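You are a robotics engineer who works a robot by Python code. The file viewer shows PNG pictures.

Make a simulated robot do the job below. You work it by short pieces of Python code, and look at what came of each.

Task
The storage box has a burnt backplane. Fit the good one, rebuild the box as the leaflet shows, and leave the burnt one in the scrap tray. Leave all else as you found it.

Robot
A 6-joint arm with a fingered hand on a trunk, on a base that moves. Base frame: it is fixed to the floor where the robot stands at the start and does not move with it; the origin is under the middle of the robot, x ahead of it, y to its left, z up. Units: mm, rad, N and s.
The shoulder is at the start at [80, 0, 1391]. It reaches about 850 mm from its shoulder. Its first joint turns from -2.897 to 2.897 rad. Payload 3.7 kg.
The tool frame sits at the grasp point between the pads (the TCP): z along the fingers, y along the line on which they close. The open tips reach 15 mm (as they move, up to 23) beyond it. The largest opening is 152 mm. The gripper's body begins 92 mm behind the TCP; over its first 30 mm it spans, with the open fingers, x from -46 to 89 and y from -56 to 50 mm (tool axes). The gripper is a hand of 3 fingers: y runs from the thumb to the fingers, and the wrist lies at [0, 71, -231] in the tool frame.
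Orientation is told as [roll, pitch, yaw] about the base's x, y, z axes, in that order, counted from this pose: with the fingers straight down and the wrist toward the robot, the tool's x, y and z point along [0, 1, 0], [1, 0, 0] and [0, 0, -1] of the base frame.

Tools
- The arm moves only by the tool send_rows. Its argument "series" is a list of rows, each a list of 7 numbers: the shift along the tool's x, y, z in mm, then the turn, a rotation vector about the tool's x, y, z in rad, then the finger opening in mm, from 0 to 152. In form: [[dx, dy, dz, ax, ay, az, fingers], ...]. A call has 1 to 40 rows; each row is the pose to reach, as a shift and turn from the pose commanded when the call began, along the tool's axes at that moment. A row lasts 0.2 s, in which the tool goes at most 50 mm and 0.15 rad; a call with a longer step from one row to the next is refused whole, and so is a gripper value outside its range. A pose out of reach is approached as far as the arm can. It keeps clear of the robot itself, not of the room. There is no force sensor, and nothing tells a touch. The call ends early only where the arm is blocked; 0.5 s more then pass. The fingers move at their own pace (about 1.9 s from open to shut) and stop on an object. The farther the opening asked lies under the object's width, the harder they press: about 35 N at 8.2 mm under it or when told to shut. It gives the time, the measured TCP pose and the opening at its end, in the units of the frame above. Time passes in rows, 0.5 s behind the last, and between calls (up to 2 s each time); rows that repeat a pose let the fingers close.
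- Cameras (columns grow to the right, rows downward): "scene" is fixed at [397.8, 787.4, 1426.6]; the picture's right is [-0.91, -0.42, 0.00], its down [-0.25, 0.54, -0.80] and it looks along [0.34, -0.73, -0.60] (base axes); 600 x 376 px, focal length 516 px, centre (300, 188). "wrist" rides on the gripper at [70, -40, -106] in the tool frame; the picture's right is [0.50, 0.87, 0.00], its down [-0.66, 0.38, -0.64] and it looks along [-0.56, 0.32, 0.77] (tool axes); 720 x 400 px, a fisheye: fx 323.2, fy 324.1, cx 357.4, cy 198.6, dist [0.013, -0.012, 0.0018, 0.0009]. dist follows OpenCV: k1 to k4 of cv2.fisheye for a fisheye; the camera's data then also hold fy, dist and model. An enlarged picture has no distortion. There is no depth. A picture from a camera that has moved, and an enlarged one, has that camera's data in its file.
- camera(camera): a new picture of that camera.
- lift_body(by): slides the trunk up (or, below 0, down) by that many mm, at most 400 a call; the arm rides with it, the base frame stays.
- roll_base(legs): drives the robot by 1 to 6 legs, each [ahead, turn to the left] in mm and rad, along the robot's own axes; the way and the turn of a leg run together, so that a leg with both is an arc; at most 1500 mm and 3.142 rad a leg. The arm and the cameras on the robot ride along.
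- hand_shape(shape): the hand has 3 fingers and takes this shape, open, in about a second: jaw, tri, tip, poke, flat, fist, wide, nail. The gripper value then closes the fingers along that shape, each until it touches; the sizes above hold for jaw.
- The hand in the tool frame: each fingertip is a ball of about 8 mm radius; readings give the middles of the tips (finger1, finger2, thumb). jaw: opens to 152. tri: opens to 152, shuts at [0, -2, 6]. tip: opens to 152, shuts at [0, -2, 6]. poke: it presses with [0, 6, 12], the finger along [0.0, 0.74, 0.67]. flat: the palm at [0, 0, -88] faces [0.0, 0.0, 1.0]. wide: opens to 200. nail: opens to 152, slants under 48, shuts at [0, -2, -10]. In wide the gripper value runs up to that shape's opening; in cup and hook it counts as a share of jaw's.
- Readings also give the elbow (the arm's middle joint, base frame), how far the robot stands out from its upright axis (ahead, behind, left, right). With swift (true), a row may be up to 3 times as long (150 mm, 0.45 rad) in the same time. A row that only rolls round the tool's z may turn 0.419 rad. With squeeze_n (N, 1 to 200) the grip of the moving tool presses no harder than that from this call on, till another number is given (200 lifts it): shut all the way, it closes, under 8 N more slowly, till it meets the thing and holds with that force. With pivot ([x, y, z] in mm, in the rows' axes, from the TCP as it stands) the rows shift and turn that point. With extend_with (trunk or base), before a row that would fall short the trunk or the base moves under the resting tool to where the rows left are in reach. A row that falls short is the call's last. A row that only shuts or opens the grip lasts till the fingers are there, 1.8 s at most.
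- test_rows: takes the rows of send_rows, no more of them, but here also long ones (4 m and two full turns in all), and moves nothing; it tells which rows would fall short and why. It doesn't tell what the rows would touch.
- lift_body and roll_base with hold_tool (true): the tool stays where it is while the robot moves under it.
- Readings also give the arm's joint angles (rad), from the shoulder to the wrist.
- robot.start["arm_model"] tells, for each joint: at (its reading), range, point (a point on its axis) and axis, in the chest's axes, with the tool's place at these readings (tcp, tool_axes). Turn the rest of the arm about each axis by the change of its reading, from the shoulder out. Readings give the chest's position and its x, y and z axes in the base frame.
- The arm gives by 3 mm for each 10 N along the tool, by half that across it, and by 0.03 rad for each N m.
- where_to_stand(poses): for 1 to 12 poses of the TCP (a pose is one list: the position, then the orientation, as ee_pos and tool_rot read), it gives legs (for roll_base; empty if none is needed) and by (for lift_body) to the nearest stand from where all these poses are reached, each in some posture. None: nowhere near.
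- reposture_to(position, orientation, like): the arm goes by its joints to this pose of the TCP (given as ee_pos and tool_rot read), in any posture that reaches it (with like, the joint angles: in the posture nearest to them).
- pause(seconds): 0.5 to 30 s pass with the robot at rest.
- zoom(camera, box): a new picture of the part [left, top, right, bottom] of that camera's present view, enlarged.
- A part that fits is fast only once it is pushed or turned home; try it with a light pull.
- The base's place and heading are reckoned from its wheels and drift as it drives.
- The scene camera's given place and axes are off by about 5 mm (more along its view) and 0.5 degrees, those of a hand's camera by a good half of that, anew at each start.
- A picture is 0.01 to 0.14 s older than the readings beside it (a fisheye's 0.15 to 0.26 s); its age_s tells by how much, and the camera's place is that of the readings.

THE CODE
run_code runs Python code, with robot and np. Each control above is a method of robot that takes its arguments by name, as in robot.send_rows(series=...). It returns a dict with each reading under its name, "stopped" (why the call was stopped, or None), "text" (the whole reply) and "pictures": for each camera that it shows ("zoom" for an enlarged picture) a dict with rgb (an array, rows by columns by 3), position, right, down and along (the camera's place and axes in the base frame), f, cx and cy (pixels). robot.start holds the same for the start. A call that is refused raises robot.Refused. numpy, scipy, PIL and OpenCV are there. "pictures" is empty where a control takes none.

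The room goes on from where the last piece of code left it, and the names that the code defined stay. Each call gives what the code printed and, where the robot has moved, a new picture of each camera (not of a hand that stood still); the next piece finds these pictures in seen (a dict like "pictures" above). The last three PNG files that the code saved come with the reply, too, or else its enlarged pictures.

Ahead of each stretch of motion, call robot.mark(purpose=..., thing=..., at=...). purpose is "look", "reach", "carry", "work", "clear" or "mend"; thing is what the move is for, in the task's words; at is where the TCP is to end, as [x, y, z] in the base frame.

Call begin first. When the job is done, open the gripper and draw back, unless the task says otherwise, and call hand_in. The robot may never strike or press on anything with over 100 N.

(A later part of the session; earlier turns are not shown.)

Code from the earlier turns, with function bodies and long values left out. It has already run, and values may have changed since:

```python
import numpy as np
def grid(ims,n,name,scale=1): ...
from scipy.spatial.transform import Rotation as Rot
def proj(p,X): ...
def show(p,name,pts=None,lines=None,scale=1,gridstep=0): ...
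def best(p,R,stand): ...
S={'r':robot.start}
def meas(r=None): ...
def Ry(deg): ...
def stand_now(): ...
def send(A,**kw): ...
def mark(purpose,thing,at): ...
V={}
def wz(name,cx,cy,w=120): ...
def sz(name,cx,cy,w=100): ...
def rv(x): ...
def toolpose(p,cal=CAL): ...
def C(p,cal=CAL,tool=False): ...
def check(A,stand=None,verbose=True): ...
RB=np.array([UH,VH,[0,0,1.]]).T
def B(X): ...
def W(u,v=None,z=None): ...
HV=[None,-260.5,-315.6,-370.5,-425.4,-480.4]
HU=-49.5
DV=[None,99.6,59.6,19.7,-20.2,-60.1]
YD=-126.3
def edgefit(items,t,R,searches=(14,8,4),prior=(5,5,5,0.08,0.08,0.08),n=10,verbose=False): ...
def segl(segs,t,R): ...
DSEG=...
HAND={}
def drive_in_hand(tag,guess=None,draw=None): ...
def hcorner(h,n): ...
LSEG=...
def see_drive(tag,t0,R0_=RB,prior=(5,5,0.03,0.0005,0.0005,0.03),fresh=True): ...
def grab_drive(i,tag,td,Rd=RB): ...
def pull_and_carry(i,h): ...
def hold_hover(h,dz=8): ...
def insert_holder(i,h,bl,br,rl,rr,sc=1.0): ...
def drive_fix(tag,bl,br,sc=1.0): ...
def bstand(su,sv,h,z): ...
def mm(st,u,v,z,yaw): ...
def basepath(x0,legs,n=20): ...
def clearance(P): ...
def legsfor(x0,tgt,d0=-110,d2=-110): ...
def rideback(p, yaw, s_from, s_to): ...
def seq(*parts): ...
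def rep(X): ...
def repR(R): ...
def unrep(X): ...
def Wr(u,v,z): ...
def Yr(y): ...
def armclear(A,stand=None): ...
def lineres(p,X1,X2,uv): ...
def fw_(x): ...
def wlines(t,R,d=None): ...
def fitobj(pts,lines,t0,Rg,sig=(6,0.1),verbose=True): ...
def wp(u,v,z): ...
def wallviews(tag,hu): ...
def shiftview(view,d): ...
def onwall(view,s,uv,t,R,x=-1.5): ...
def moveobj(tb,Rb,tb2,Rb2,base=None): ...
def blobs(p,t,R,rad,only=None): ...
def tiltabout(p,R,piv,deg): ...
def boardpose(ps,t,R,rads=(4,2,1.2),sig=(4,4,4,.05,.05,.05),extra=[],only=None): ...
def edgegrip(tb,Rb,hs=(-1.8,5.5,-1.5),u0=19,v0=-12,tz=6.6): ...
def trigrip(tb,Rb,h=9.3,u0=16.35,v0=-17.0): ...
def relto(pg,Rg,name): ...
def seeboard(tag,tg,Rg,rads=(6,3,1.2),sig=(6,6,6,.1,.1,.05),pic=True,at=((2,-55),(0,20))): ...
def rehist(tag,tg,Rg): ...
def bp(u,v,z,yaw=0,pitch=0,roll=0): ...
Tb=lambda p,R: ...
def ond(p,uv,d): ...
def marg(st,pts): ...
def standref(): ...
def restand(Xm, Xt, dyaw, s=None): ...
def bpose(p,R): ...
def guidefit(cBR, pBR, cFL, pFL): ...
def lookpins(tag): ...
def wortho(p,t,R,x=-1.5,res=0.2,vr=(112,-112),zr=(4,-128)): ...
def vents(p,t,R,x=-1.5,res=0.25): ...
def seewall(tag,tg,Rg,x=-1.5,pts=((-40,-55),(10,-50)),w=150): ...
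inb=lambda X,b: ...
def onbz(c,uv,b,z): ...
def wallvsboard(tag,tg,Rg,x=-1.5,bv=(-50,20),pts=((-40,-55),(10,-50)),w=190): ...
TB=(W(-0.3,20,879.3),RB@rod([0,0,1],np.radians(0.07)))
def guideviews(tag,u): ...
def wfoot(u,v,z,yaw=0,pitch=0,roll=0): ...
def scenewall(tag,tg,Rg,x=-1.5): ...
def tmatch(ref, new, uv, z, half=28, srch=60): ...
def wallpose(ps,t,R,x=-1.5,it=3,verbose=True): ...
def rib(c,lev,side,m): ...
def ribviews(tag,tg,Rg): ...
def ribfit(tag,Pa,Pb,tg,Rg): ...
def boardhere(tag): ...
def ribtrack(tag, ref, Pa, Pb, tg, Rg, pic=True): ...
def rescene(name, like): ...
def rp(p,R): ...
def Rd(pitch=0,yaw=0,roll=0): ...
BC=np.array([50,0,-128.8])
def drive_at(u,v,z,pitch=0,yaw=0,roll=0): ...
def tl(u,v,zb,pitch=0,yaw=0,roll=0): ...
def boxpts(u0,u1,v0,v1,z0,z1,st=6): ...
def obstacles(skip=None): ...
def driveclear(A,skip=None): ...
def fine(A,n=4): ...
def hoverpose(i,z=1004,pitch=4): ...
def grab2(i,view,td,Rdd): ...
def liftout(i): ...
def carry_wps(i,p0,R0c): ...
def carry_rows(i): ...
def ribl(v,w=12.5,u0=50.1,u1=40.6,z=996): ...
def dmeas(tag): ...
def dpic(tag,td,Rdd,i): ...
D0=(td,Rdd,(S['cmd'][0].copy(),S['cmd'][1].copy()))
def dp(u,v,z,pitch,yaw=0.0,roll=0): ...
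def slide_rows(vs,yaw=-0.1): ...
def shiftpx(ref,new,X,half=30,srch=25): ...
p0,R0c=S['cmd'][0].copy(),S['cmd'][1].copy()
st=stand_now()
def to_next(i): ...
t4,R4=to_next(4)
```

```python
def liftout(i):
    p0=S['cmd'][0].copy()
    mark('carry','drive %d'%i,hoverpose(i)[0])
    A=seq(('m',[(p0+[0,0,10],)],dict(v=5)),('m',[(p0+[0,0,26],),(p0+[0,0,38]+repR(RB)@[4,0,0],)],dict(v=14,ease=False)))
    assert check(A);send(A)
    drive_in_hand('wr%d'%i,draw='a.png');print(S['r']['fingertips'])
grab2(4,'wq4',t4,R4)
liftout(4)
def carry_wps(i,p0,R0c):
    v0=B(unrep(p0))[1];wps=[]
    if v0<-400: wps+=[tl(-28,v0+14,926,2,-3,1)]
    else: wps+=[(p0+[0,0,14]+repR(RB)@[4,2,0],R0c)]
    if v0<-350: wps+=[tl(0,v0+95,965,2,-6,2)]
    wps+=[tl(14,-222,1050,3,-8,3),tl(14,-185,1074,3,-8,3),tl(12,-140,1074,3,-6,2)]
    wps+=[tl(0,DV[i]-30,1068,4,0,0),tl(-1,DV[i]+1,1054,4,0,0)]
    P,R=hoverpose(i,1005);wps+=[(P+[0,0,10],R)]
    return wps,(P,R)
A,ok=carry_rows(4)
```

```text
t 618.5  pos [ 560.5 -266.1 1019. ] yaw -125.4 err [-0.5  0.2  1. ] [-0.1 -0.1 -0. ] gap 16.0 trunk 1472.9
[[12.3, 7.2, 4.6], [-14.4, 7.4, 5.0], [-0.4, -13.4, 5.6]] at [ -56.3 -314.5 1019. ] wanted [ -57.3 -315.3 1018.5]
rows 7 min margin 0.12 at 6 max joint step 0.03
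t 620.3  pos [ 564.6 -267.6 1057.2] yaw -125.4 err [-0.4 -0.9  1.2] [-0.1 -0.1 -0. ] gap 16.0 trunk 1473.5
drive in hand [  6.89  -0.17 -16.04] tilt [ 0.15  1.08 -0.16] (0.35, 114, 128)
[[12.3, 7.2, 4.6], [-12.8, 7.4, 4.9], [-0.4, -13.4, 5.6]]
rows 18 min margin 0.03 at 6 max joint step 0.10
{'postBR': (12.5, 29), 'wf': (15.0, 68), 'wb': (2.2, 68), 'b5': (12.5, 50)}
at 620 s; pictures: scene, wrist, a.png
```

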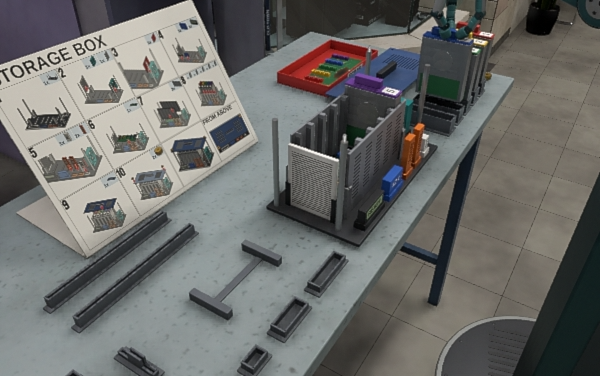

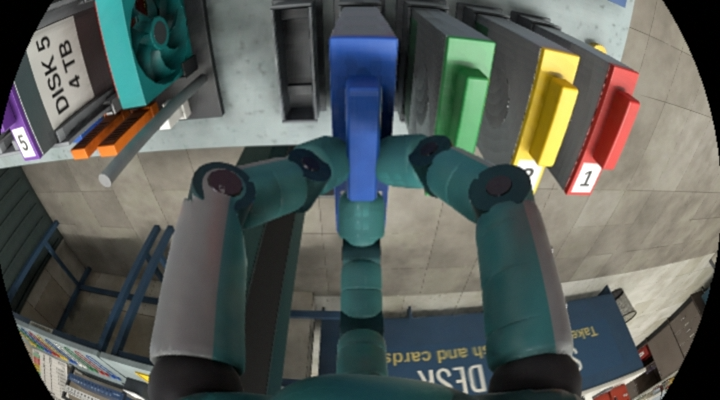

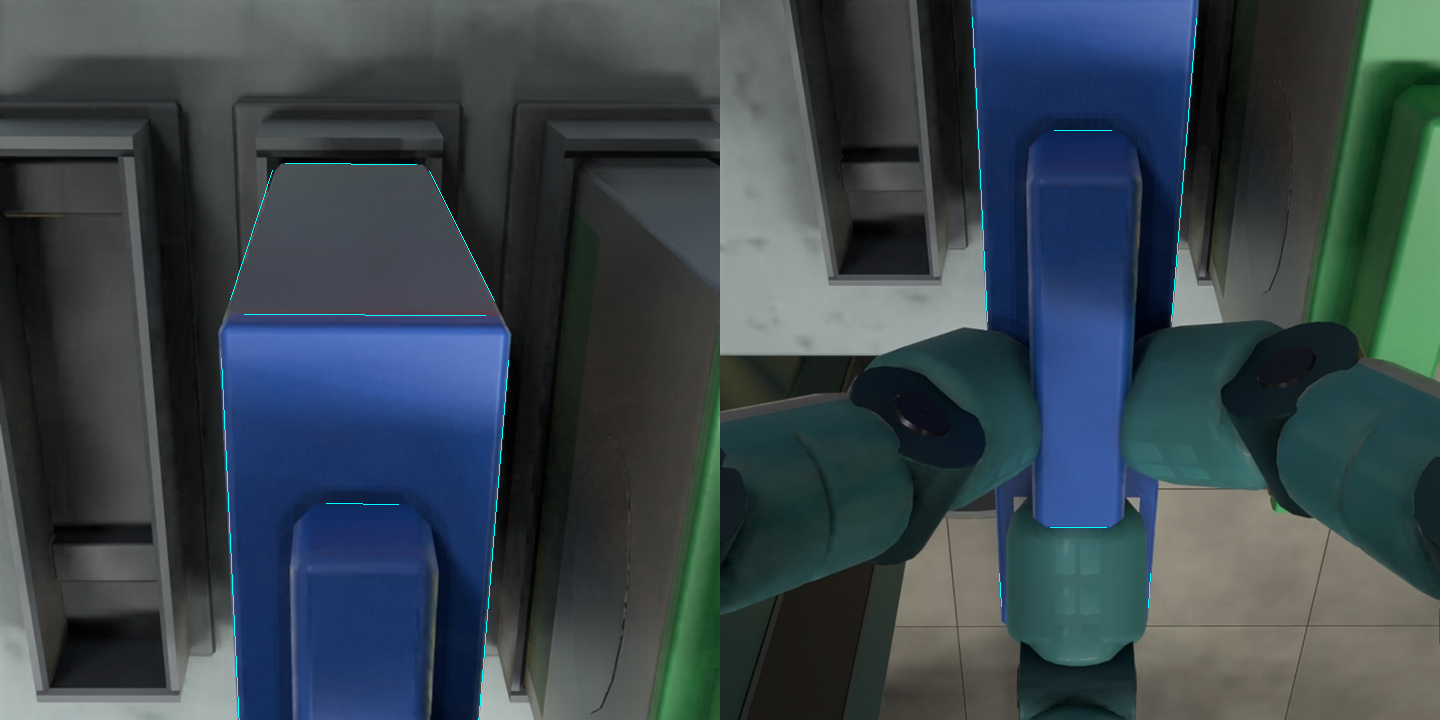

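```python
def hovermeas(i,tag):
    global D0
    td,Rdd=dmeas(tag);wz(tag+'d',290 if i>2 else 425,60,130)
    b=boardpose([C(tag+'d'),C(tag+'a'),C(tag+'b')],TB[0],TB[1],rads=(4,2,1.2),sig=(3,3,3,.004,.004,.005))
    print('back edge in board',inb(td+Rdd@BC,b).round(1),'front',inb(td+Rdd@(BC*[-1,1,1]),b).round(1),'slot',(3-i)*40)
    D0=(td,Rdd,(S['cmd'][0].copy(),S['cmd'][1].copy()));dpic(tag,td,Rdd,i);print(S['r']['fingertips'])
    return b
send(A);bb=hovermeas(4,'ws4')
```

```text
t 625.1  pos [ 646.4   21.4 1154.8] yaw -125.4 err [-0.2  0.   1.5] [ 0.3 -0.1 -0. ] gap 15.9 trunk 1473.3
drive in hand [  7.28  -0.16 -16.04] tilt [-0.55  1.02  0.11] (0.46, 113, 127)
back edge [  49.2  -20.7 1006.7] front edge [ -50.6  -21.2 1013.3] cap [   7.9  -20.  1138.5] [-0.42  3.81  0.28]
board [  0.3  20.  879.3] [-0.02 -0.03 -0.2 ] n 17 rms mm 0.06
back edge in board [ 49.1 -40.6 127.3] front [-50.7 -41.4 134. ] slot -40
[[12.3, 7.2, 4.6], [-12.8, 7.4, 4.9], [-0.4, -13.4, 5.6]]
at 625 s; pictures: scene, wrist, a.png
```

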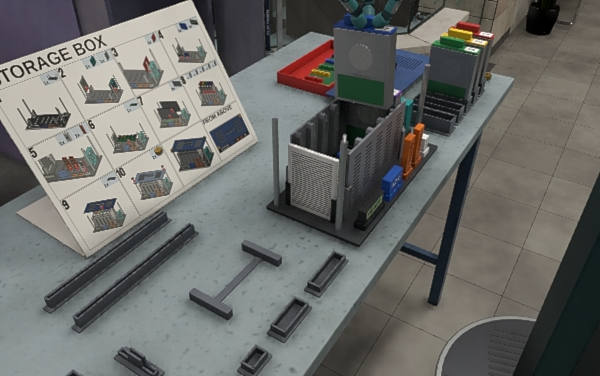

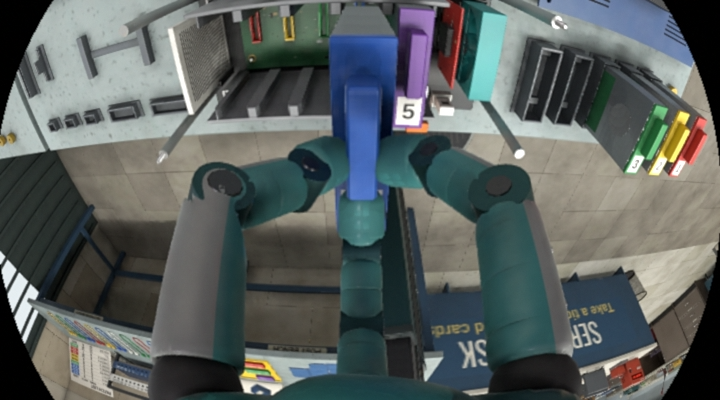

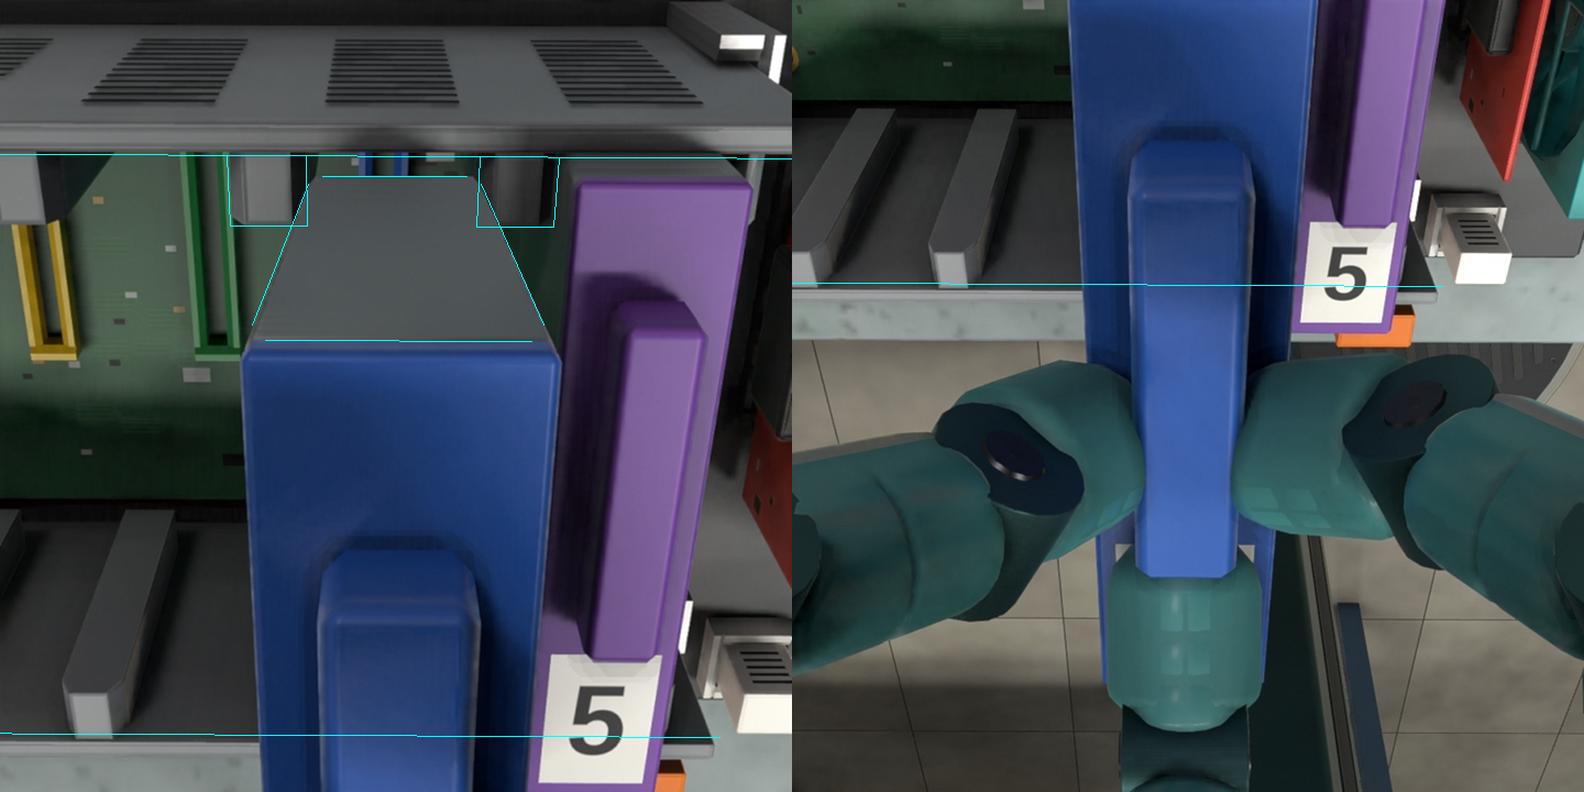

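```python
def zerr(): return meas()[0][2]-S['cmd'][0][2]
def enter(i,vs,du=0.0,yaw=-0.1):
    h0=HAND['drive']
    R_=[(*dp(u+du,vs,z,pt,yaw),8) for u,z,pt in((48.3,1002,4.5),(48.0,997,5),(48.2,993.5,5),(49.6,992,5),(51.5,991.3,5),(51.9,988,5),(51.8,984,4.7),(51.8,983.6,4.7))]
    assert check(R_);send(R_)
    td,Rdd=dmeas('wt%d'%i);dh=np.degrees(Rot.from_matrix(h0[1].T@HAND['drive'][1]).magnitude())
    if zerr()>3.6 or dh>1.6 or B(td+Rdd@BC)[2]>986:
        print('CAUGHT?',zerr(),dh);dpic('wt%d'%i,td,Rdd,i);return False
    R_=[(*dp(u+du,vs,z,pt,yaw),8) for u,z,pt in((51.4,978,4),(50.9,969,2.8),(50.4,956,1.5),(50.1,940,0.4),(49.9,923,0),(49.9,910,0),(49.9,904,0),(49.9,903.6,0))]
    assert check(R_);send(R_)
    td,Rdd=dmeas('wu%d'%i);dpic('wu%d'%i,td,Rdd,i);print(S['r']['fingertips'])
    wz('wu%dd'%i,280 if i>2 else 440,60,130)
    try:
        b=boardpose([C('wu%d%s'%(i,k)) for k in 'abd'],TB[0],TB[1],rads=(4,2,1.2),sig=(3,3,3,.004,.004,.005));print('cap in board',inb(td,b).round(1))
    except Exception as e: print(e)
    return True
enter(4,-20.3,du=0.3)
```

```text
rows 8 min margin 0.29 at 0 max joint step 0.02
t 627.2  pos [ 651.5   20.2 1132.9] yaw -125.8 err [-0.3 -0.4  1.9] [ 0.3 -0.  -0.1] gap 16.1 trunk 1473.3
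drive in hand [  7.58  -0.26 -15.13] tilt [-1.    1.23  0.01] (0.42, 107, 128)
back edge [ 51.3 -21.5 984.4] front edge [-48.3 -21.1 993.1] cap [  12.7  -20.4 1117.1] [-0.43  5.   -0.21]
rows 8 min margin 0.32 at 0 max joint step 0.05
t 629.3  pos [ 637.1   20.9 1047.7] yaw -125.8 err [-0.9 -1.   0.9] [ 0.1 -0.1  0. ] gap 15.5 trunk 1473.3
drive in hand [  7.47  -0.22 -16.02] tilt [-0.52  1.04  0.04] (0.52, 99, 122)
back edge [ 49.9 -22.1 903. ] front edge [-50.1 -21.7 903. ] cap [  -0.   -21.6 1031.8] [-0.13  0.03 -0.21]
[[12.3, 7.2, 4.6], [-11.5, 6.5, 5.5], [-0.4, -13.4, 5.6]]
board [ -0.2  19.3 879.6] [-0.01 -0.05 -0.09] n 19 rms mm 0.07
cap in board [  0.3 -41.  152.1]
at 629 s; pictures: scene, wrist, a.png
```

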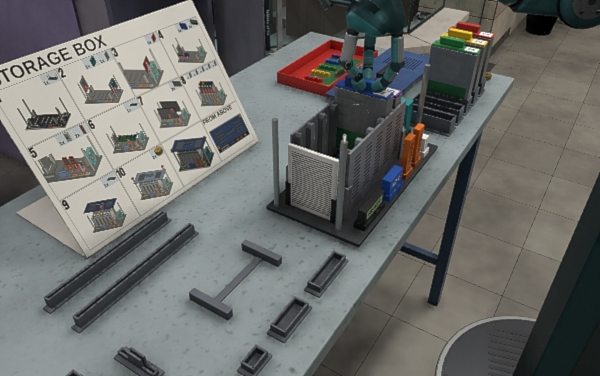

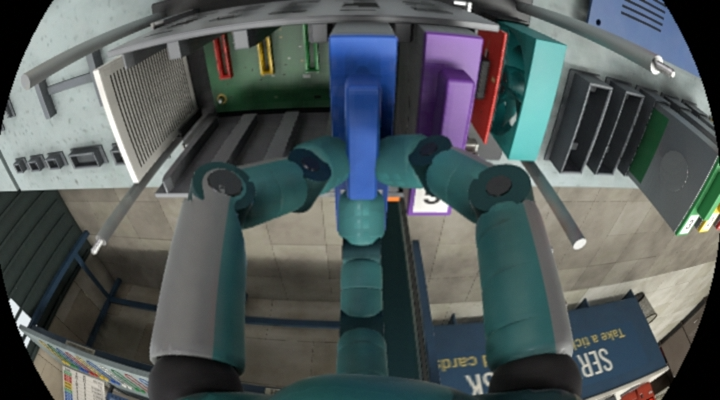

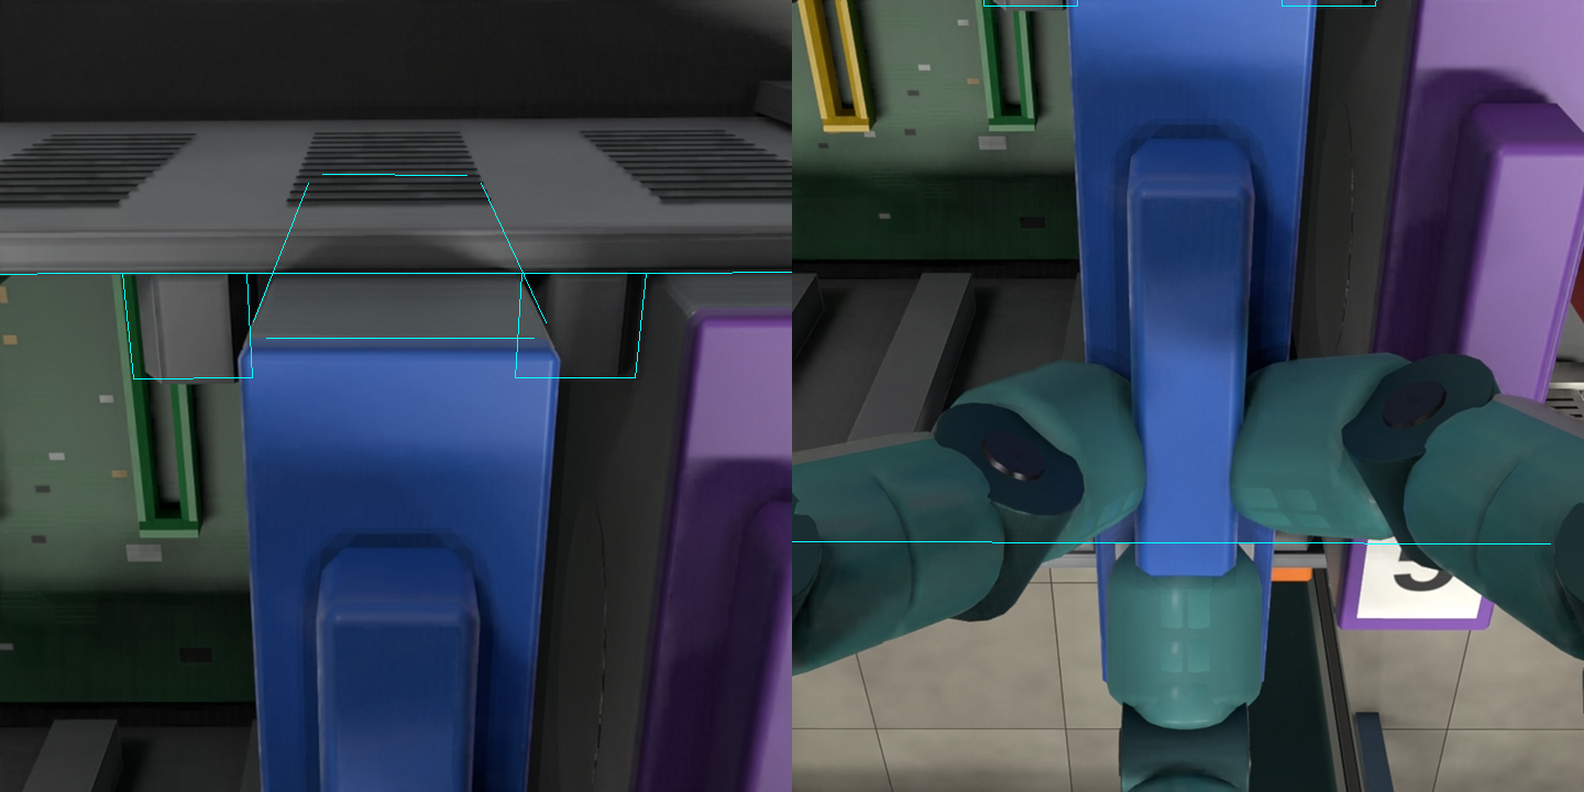

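```python
def home(i,du=0,dv=0):
    p0,R0c=S['cmd'][0].copy(),S['cmd'][1].copy();p0=p0+repR(RB)@[du,dv,0]
    X=W(-47,DV[i]+5,1015);cx,cy=proj(C('s113'),W(-30,DV[i],1015))
    mark('work','drive %d'%i,[p0[0],p0[1],1033])
    zs=[p0[2]-3,p0[2]-6.3,p0[2]-9.6,1034,1031,1028,1025.8,1025.5]
    send([(np.r_[p0[:2],z],R0c,8) for z in zs])
    sz('sx%d'%i,cx,cy,90);print('vs start',shiftpx('s33','sx%d'%i,X,half=22),S['r']['fingertips'])
    if meas()[0][2]>1035.6: print('NOT HOME');return False
    send([(np.r_[p0[:2],z],R0c,8) for z in (1030,1034,1036.3,1036.6)])
    sz('sy%d'%i,cx,cy,90);print('pull',shiftpx('sx%d'%i,'sy%d'%i,X,half=22),'vs start',shiftpx('s33','sy%d'%i,X,half=22),S['r']['fingertips'])
    grid([rescene('s33','sy%d'%i),V['sy%d'%i]['rgb']],2,'a.png',1.3);return True
home(4,-0.2,1.0)
```

```text
t 631.4  pos [ 638.6   21.5 1034.2] yaw -126.0 err [ 0.7 -1.4  8.7] [ 0.1 -0.3 -0.2] gap 16.4 trunk 1473.4
vs start (array([ 0.25, -0.29]), 0.96) [[11.8, 7.3, 4.0], [-11.5, 6.5, 5.5], [0.1, -12.3, 5.7]]
t 632.7  pos [ 638.4   22.3 1035.1] yaw -126.0 err [ 0.5 -0.6 -1.5] [-0.   0.1 -0.2] gap 16.3 trunk 1473.4
pull (array([ 0.01, -0.  ]), 1.0) vs start (array([ 0.25, -0.29]), 0.96) [[11.8, 7.5, 5.8], [-11.5, 6.5, 5.5], [0.1, -12.3, 5.7]]
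at 633 s; pictures: scene, wrist, a.png
```

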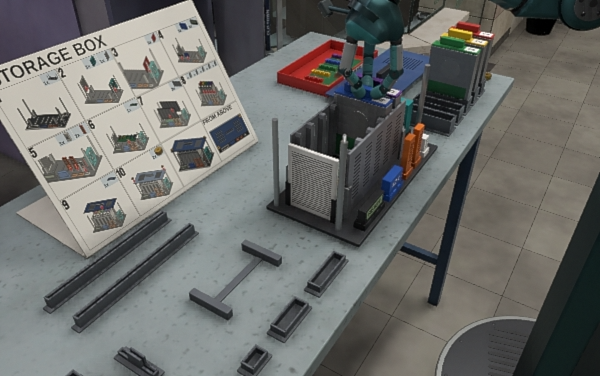

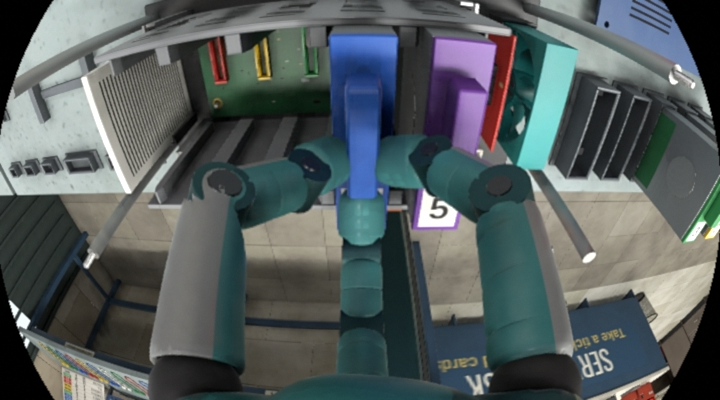

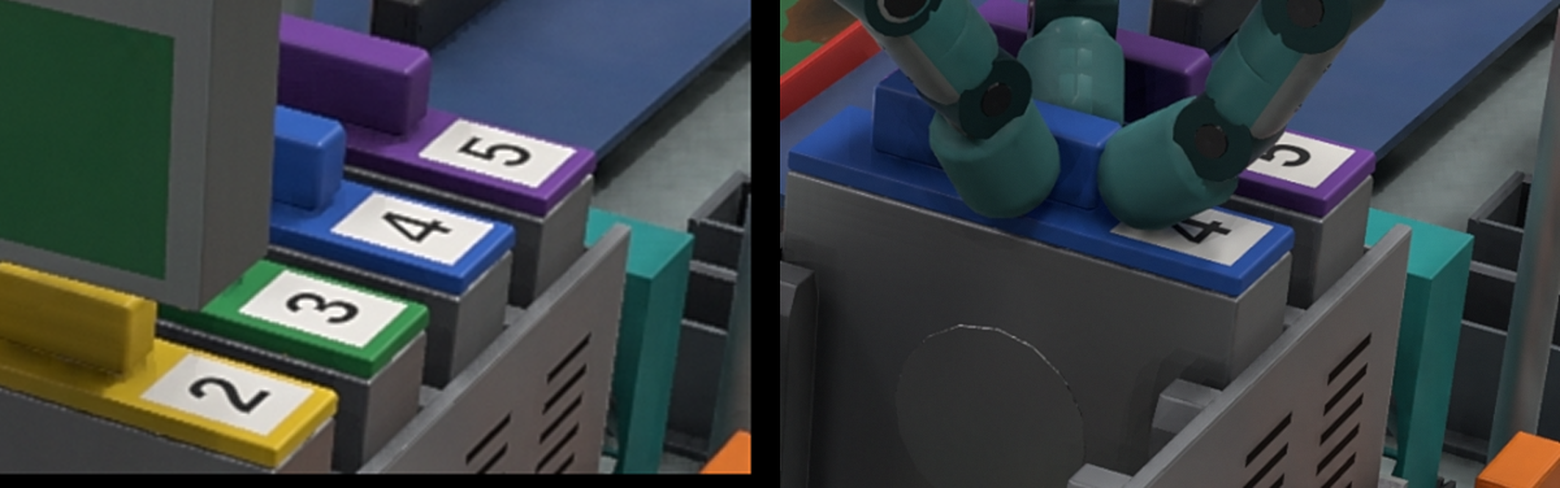

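```python
INBOX=[5,4];INHOLD={3:3,2:4,1:5}
def to_next(i):
    h=6-i;p0,R0c=S['cmd'][0].copy(),S['cmd'][1].copy();b=B(unrep(p0))
    up=np.array([p0[0],p0[1],1061.])
    P=Wr(HU-6.3,HV[h],1043)
    wps=[(up,R0c),(Wr(-3,b[1]-45,1074),Yr(YD-1)),(Wr(-5,-190,1072),Yr(YD-3)),(Wr(-32,HV[h]+40,1056),Yr(YD-3)),(P+[0,0,4],Yr(YD))]
    A=seq(('g',24),('m',wps,dict(v=42,blend=0.5)),('m',[(P,)],dict(v=6)))
    assert check(A)
    mark('clear','drive %d'%(i+1),up);send(A[:3])
    mark('reach','drive %d'%i,P);send(A[3:])
    t,R=see_drive('wq%d'%i,W(HU,HV[h],1003.6),prior=(5,5,0.5,0.0005,0.0005,0.03))
    print('tcp',B(toolpose(V['wq%d'%i])[0]))
    show(C('wq%d'%i),'a.png',lines=segl(LSEG,t,R));return t,R
t3,R3=to_next(3)
```

```text
rows 14 min margin 0.09 at 12 max joint step 0.09
t 635.2  pos [ 636.9   -0.4 1067. ] yaw -125.9 err [-1.   0.3 -0.8] [-0.1 -0.3  0.3] gap 23.4 trunk 1472.5
t 637.8  pos [ 556.3 -320.6 1044.1] yaw -125.9 err [0.8 1.3 1.1] [ 0.1  0.  -0.3] gap 23.4 trunk 1472.5
drive top [ -50.9  -369.87 1004.45] [-0.   -0.    0.03] (0.48, 65, 70)
tcp [ -55.72 -369.38 1043.71]
at 638 s; pictures: scene, wrist, a.png
```

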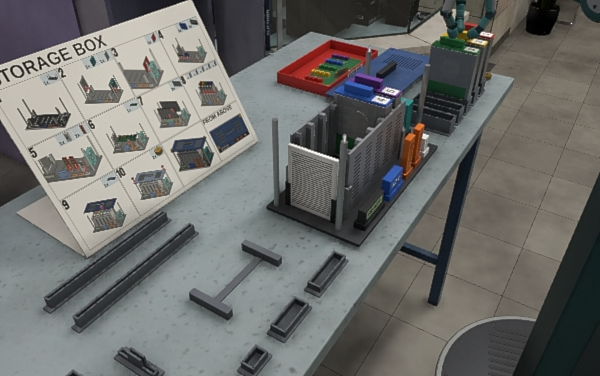

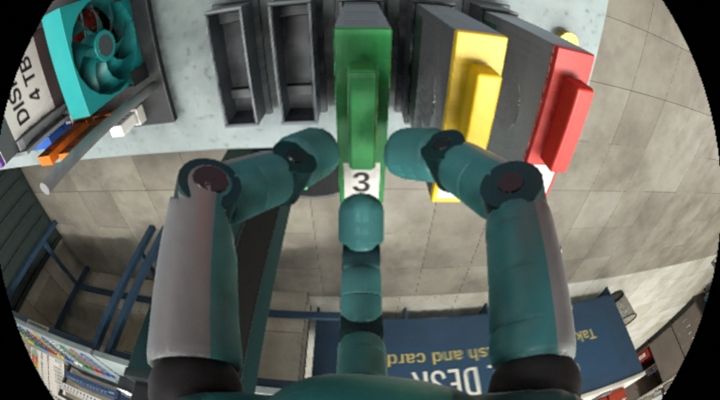

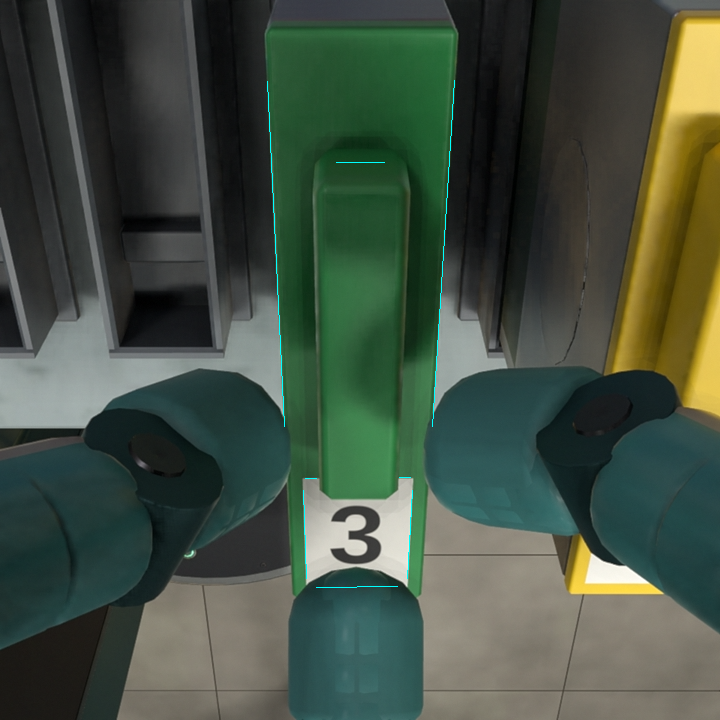

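```python
t3=t3.copy();t3[2]=1003.6
grab2(3,'wq3',t3,R3)
liftout(3)
A,ok=carry_rows(3)
```

```text
t 639.8  pos [ 551.2 -323.3 1019.8] yaw -125.3 err [-2.8 -1.1  1.8] [ 0.1  0.  -0. ] gap 16.7 trunk 1473.7
[[16.0, 9.8, 7.5], [-10.7, 7.2, 4.6], [-0.6, -17.1, 6.6]] at [ -60.  -372.3 1019.8] wanted [ -57.2 -369.9 1018.5]
rows 6 min margin 0.07 at 5 max joint step 0.02
t 641.5  pos [ 556.8 -323.8 1057.2] yaw -125.4 err [-1.2 -1.2  1.2] [ 0.2  0.1 -0.1] gap 15.4 trunk 1474.3
drive in hand [ 10.81  -0.47 -17.75] tilt [-0.05  3.33 -0.04] (0.42, 90, 101)
[[12.0, 7.0, 4.8], [-5.6, 3.0, 1.9], [-0.3, -12.7, 5.0]]
rows 21 min margin 0.03 at 8 max joint step 0.09
{'postBR': (11.9, 35), 'wf': (15.0, 80), 'wb': (2.2, 80), 'b5': (23.6, 51), 'b4': (12.6, 62)}
at 641 s; pictures: scene, wrist, a.png
```

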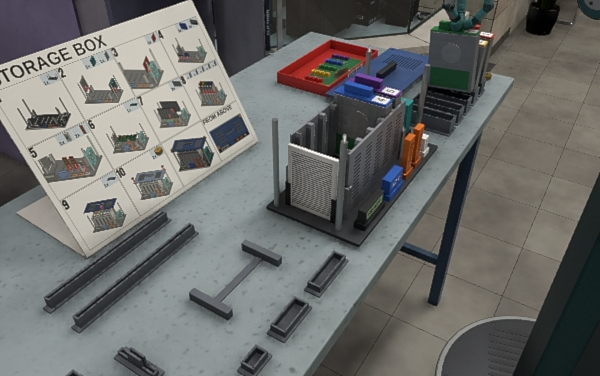

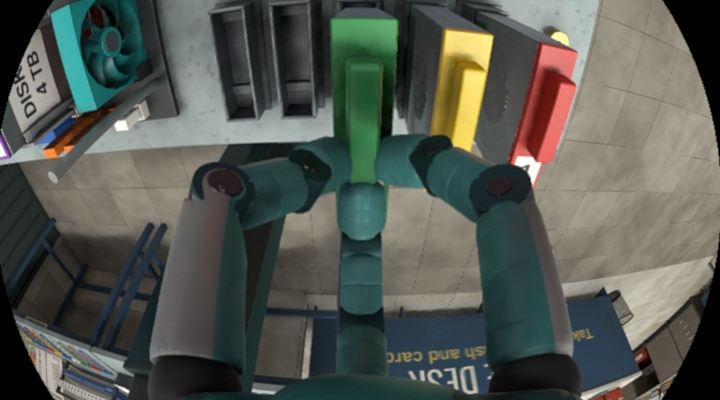

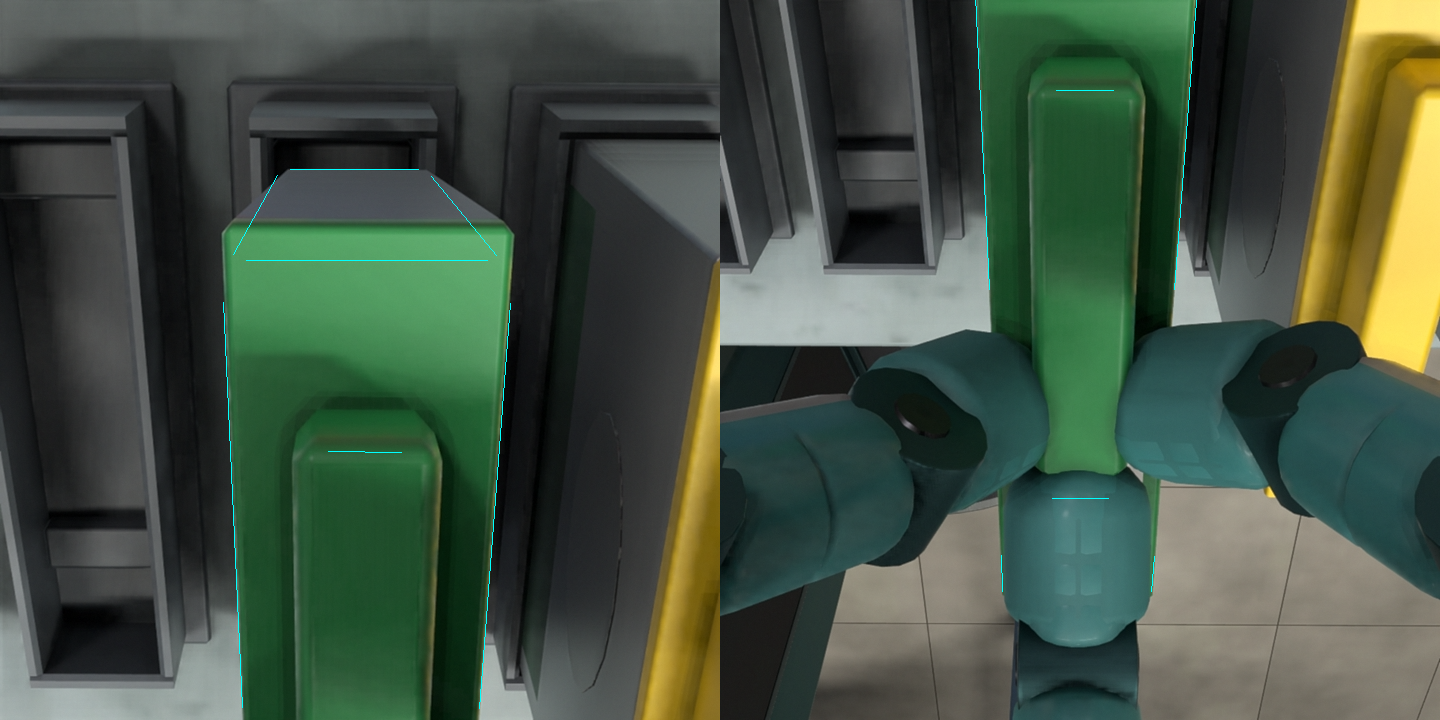

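```python
Rn=Ry(YD).T@RB
for g in ([13,-0.5,-18],):
    drive_in_hand('wr3x',guess=(Rn@np.array(g,float),Rn@rv([0,0.09,0])),draw='a.png')
print(S['r']['fingertips'])
r=robot.camera(camera='wrist');print(r['text'][:600])
cx,cy=proj(C('s113'),W(-50,-370,1030));sz('sr3',cx,cy+10,70);show(V['sr3'],'b.png',scale=2)
```

```text
drive in hand [ 14.33  -0.46 -18.07] tilt [-0.39  4.94 -0.05] (0.29, 103, 114)
[[12.0, 7.0, 4.8], [-5.6, 3.0, 1.9], [-0.3, -12.7, 5.0]]
taken
at 641 s; pictures: a.png, b.png
```

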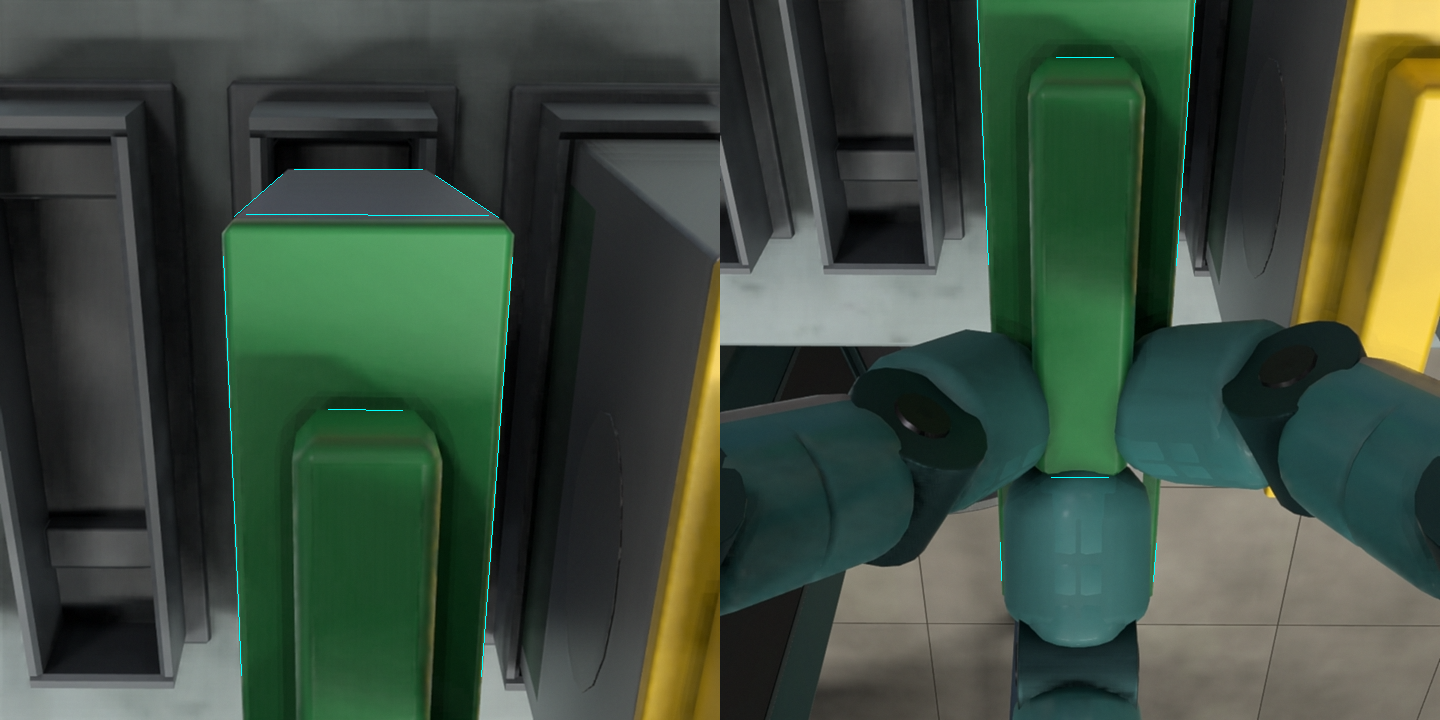

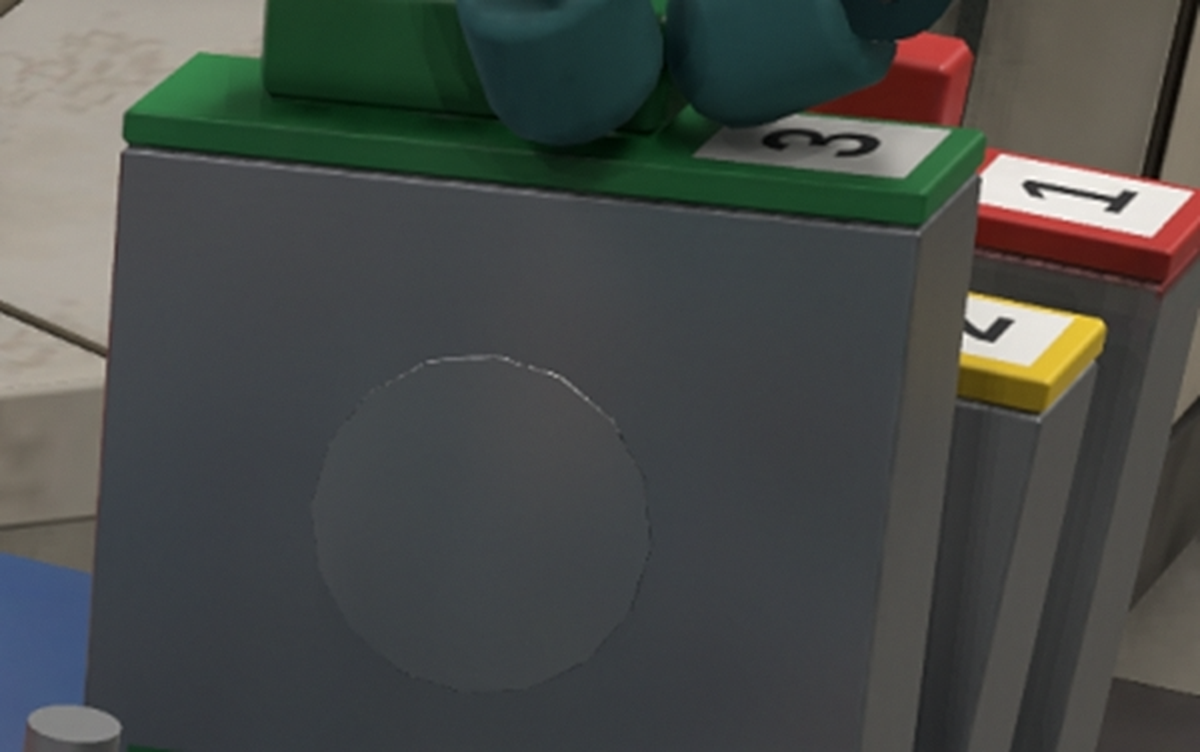

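```python
tp,Rp=toolpose(V['wr3xa']);th,Rh=HAND['drive'];td,Rdd=tp+Rp@th,Rp@Rh
print('back edge',B(td+Rdd@BC).round(1),'front edge',B(td+Rdd@(BC*[-1,1,1])).round(1),'cap',B(td).round(1),np.degrees(Rot.from_matrix(RB.T@Rdd).as_rotvec()).round(2),'tcp',B(tp))
wz('wr3c',360,22,70);c=C('wr3c')
L=[[hcorner(h,n) for n in('FL','BL','BR','FR')] for h in(2,3)]
show(c,'a.png',lines=L+segl(DSEG[:1],td,Rdd),scale=1.5)
wz('wr3d',300,70,130);show(C('wr3d'),'b.png',lines=[[hcorner(h,n) for n in('FL','BL','BR','FR','FL')] for h in(1,2,3)],scale=1.5)
cx,cy=proj(C('s113'),W(-90,-370,895));sz('sr3b',cx,cy,50);show(C('sr3b'),'c.png',scale=2)
```

```text
back edge [  -1.7 -373.1  906.2] front edge [-101.3 -373.4  914.9] cap [ -40.3 -372.6 1038.9] [-0.25  5.02  0.16] tcp [ -54.55 -372.28 1056.94]
at 641 s; pictures: a.png, b.png, c.png
```

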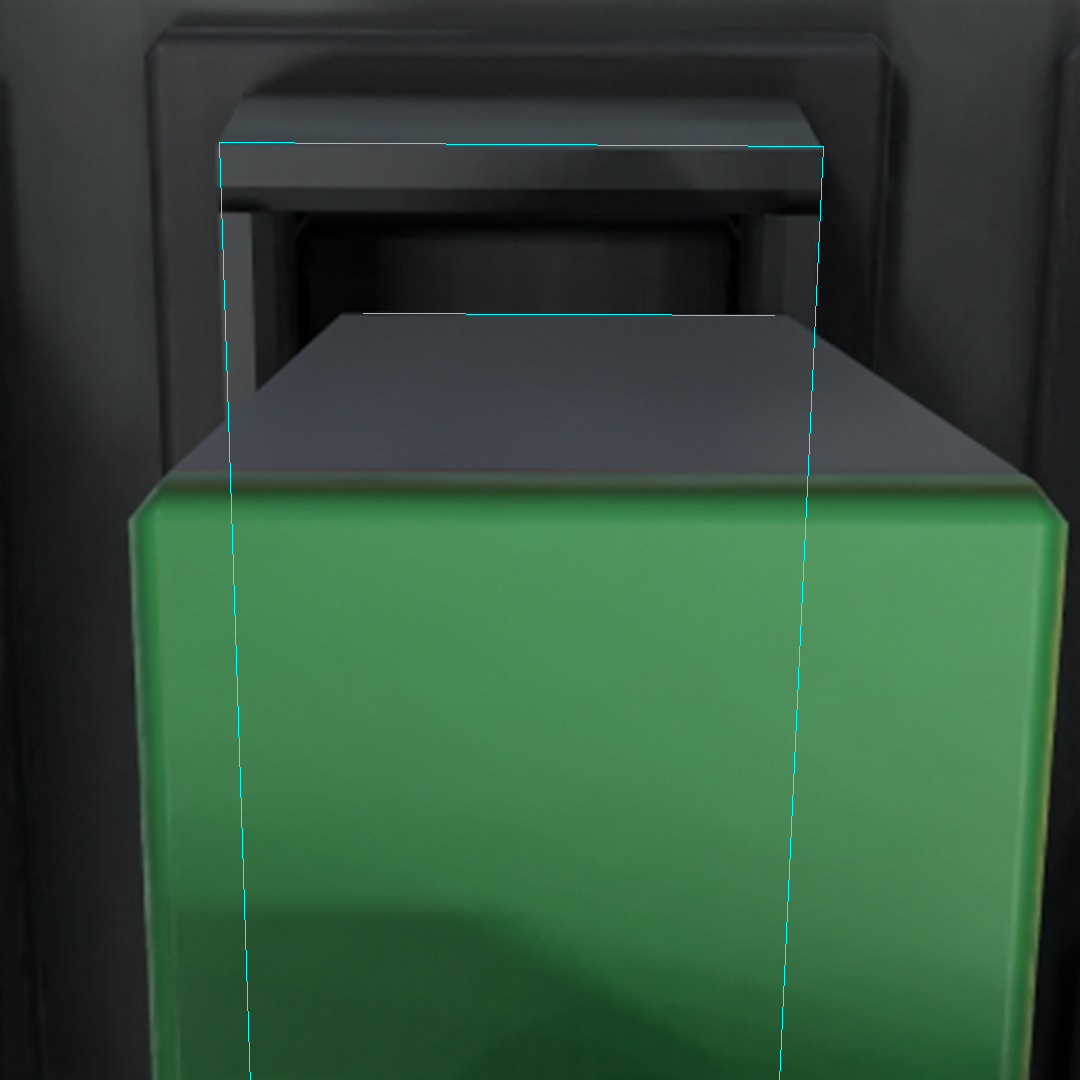

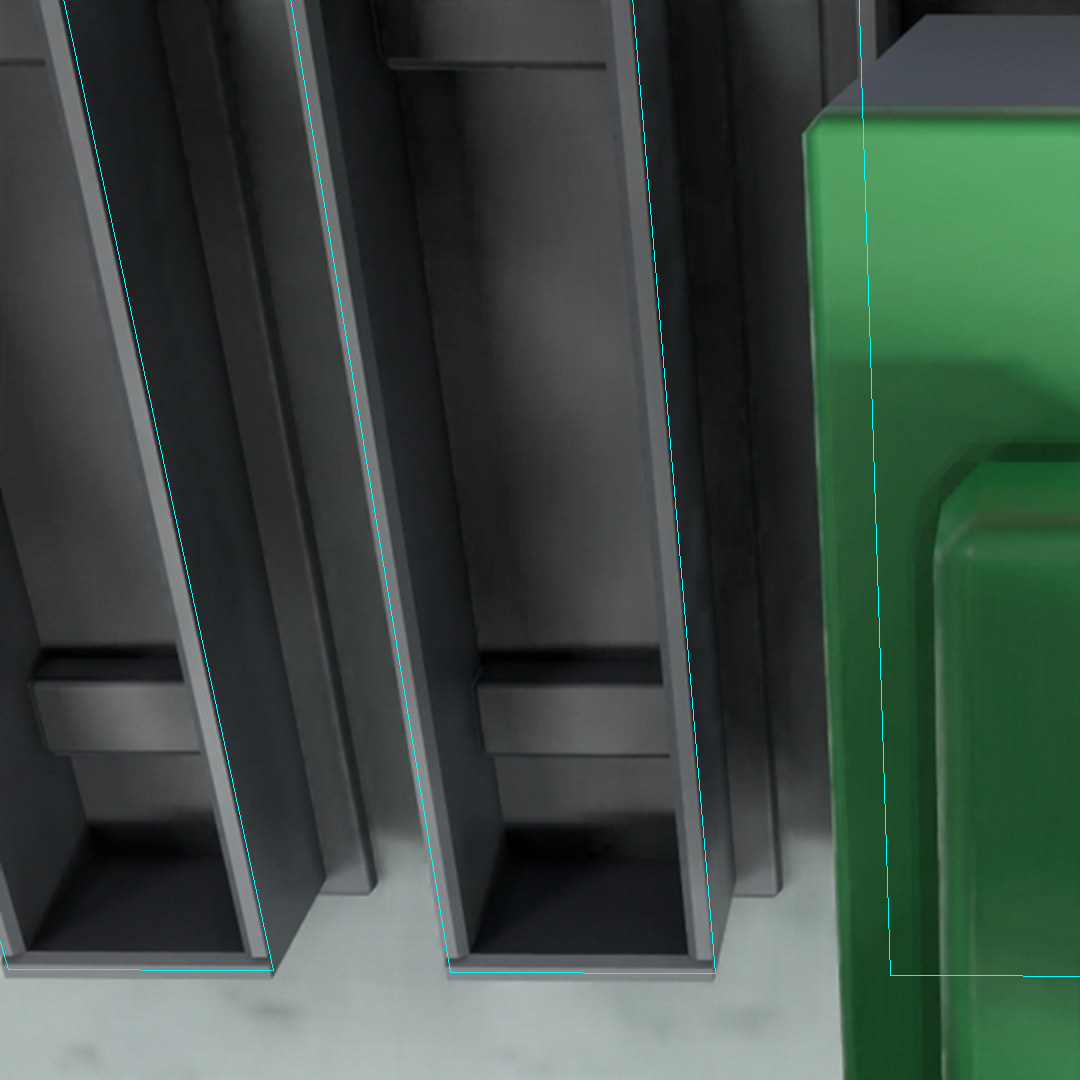

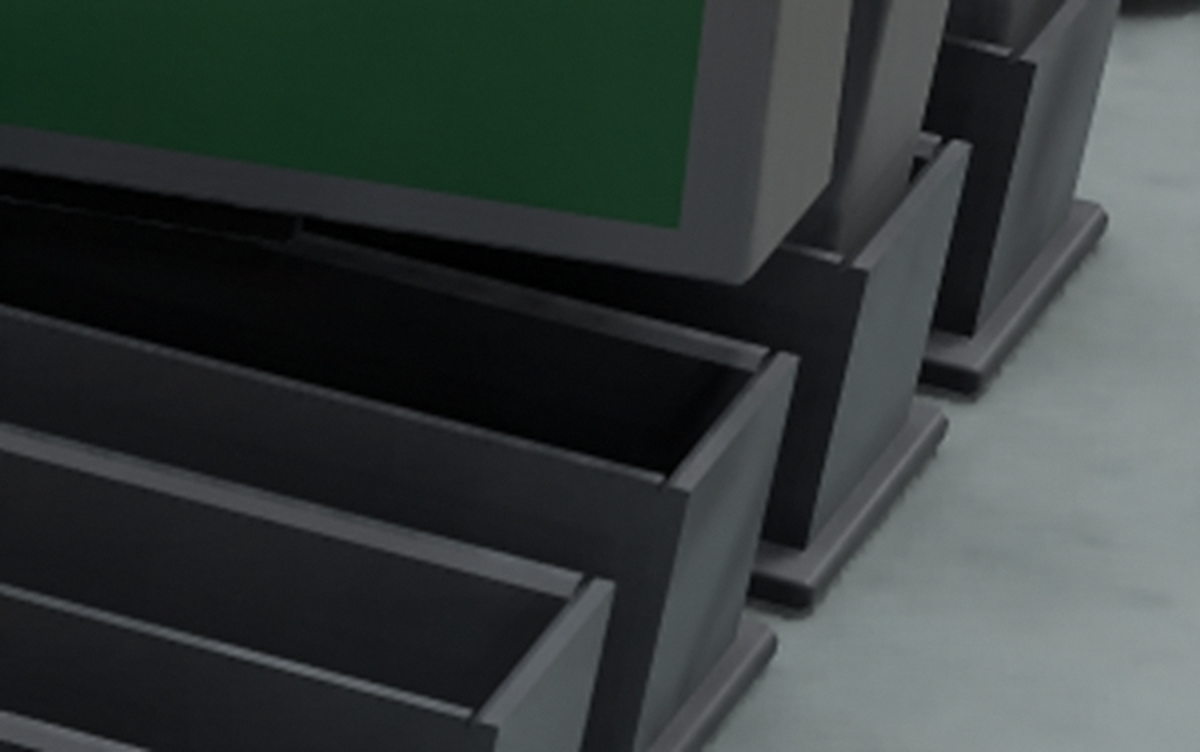

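```python
p0,R0c=S['cmd'][0].copy(),S['cmd'][1].copy();RBr=repR(RB)
mark('mend','drive 3',p0+RBr@[-9,2.7,-36])
A=[(p0+RBr@d,R0c,8) for d in np.array([(0.8,1.6,-2),(1.5,2.8,-6),(1.6,2.8,-10),(1.6,2.8,-10.3)])]
send(A)
def dmeas2(tag):
    wz(tag+'a',362,50,160);wz(tag+'b',362,150,220)
    pa,pb=C(tag+'a',tool=True),C(tag+'b',tool=True);best_=None;Rn=Ry(YD).T@RB;t0,R0_=HAND['drive']
    for dx,dpt in((0,0),(2.5,0.02),(-2.5,-0.02),(0,-0.03),(0,0.03)):
        t,R,e=edgefit([(pa,DSEG[:7]),(pb,DSEG[4:])],t0+Rn@[dx,0,0],R0_@rv([0,dpt,0]),searches=(16,8,4))
        if best_ is None or e[1]>best_[2][1]+3: best_=(t,R,e)
    t,R,e=best_;HAND['drive']=(t,R);print('in hand',Rn.T@t,np.degrees(Rot.from_matrix(Rn.T@R).as_rotvec()),e)
    tp,Rp=toolpose(V[tag+'a']);td,Rdd=tp+Rp@t,Rp@R
    print('back edge',B(td+Rdd@BC).round(1),'front edge',B(td+Rdd@(BC*[-1,1,1])).round(1),'cap',B(td).round(1),np.degrees(Rot.from_matrix(RB.T@Rdd).as_rotvec()).round(2))
    return td,Rdd
td,Rdd=dmeas2('wr3y');wz('wr3z',360,22,70)
show(C('wr3z'),'a.png',lines=[[hcorner(h,n) for n in('FL','BL','BR','FR')] for h in(2,3)]+segl(DSEG[:4],td,Rdd),scale=1.3)
sz('sr3c',cx,cy,50);show(C('sr3c'),'c.png',scale=1.5)
```

```text
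t 642.7  pos [ 558.  -320.2 1045.8] yaw -125.4 err [-1.8 -0.2  0.1] [ 0.1  0.  -0.1] gap 15.5 trunk 1474.3
in hand [ 14.15  -0.4  -17.97] [-0.15  6.21 -0.15] (0.51, 101, 118)
back edge [  -3.6 -368.7  894.3] front edge [-103.  -368.8  905.2] cap [ -39.2 -368.7 1027.7] [-0.04  6.26  0.08]
at 643 s; pictures: scene, wrist, a.png, c.png
```

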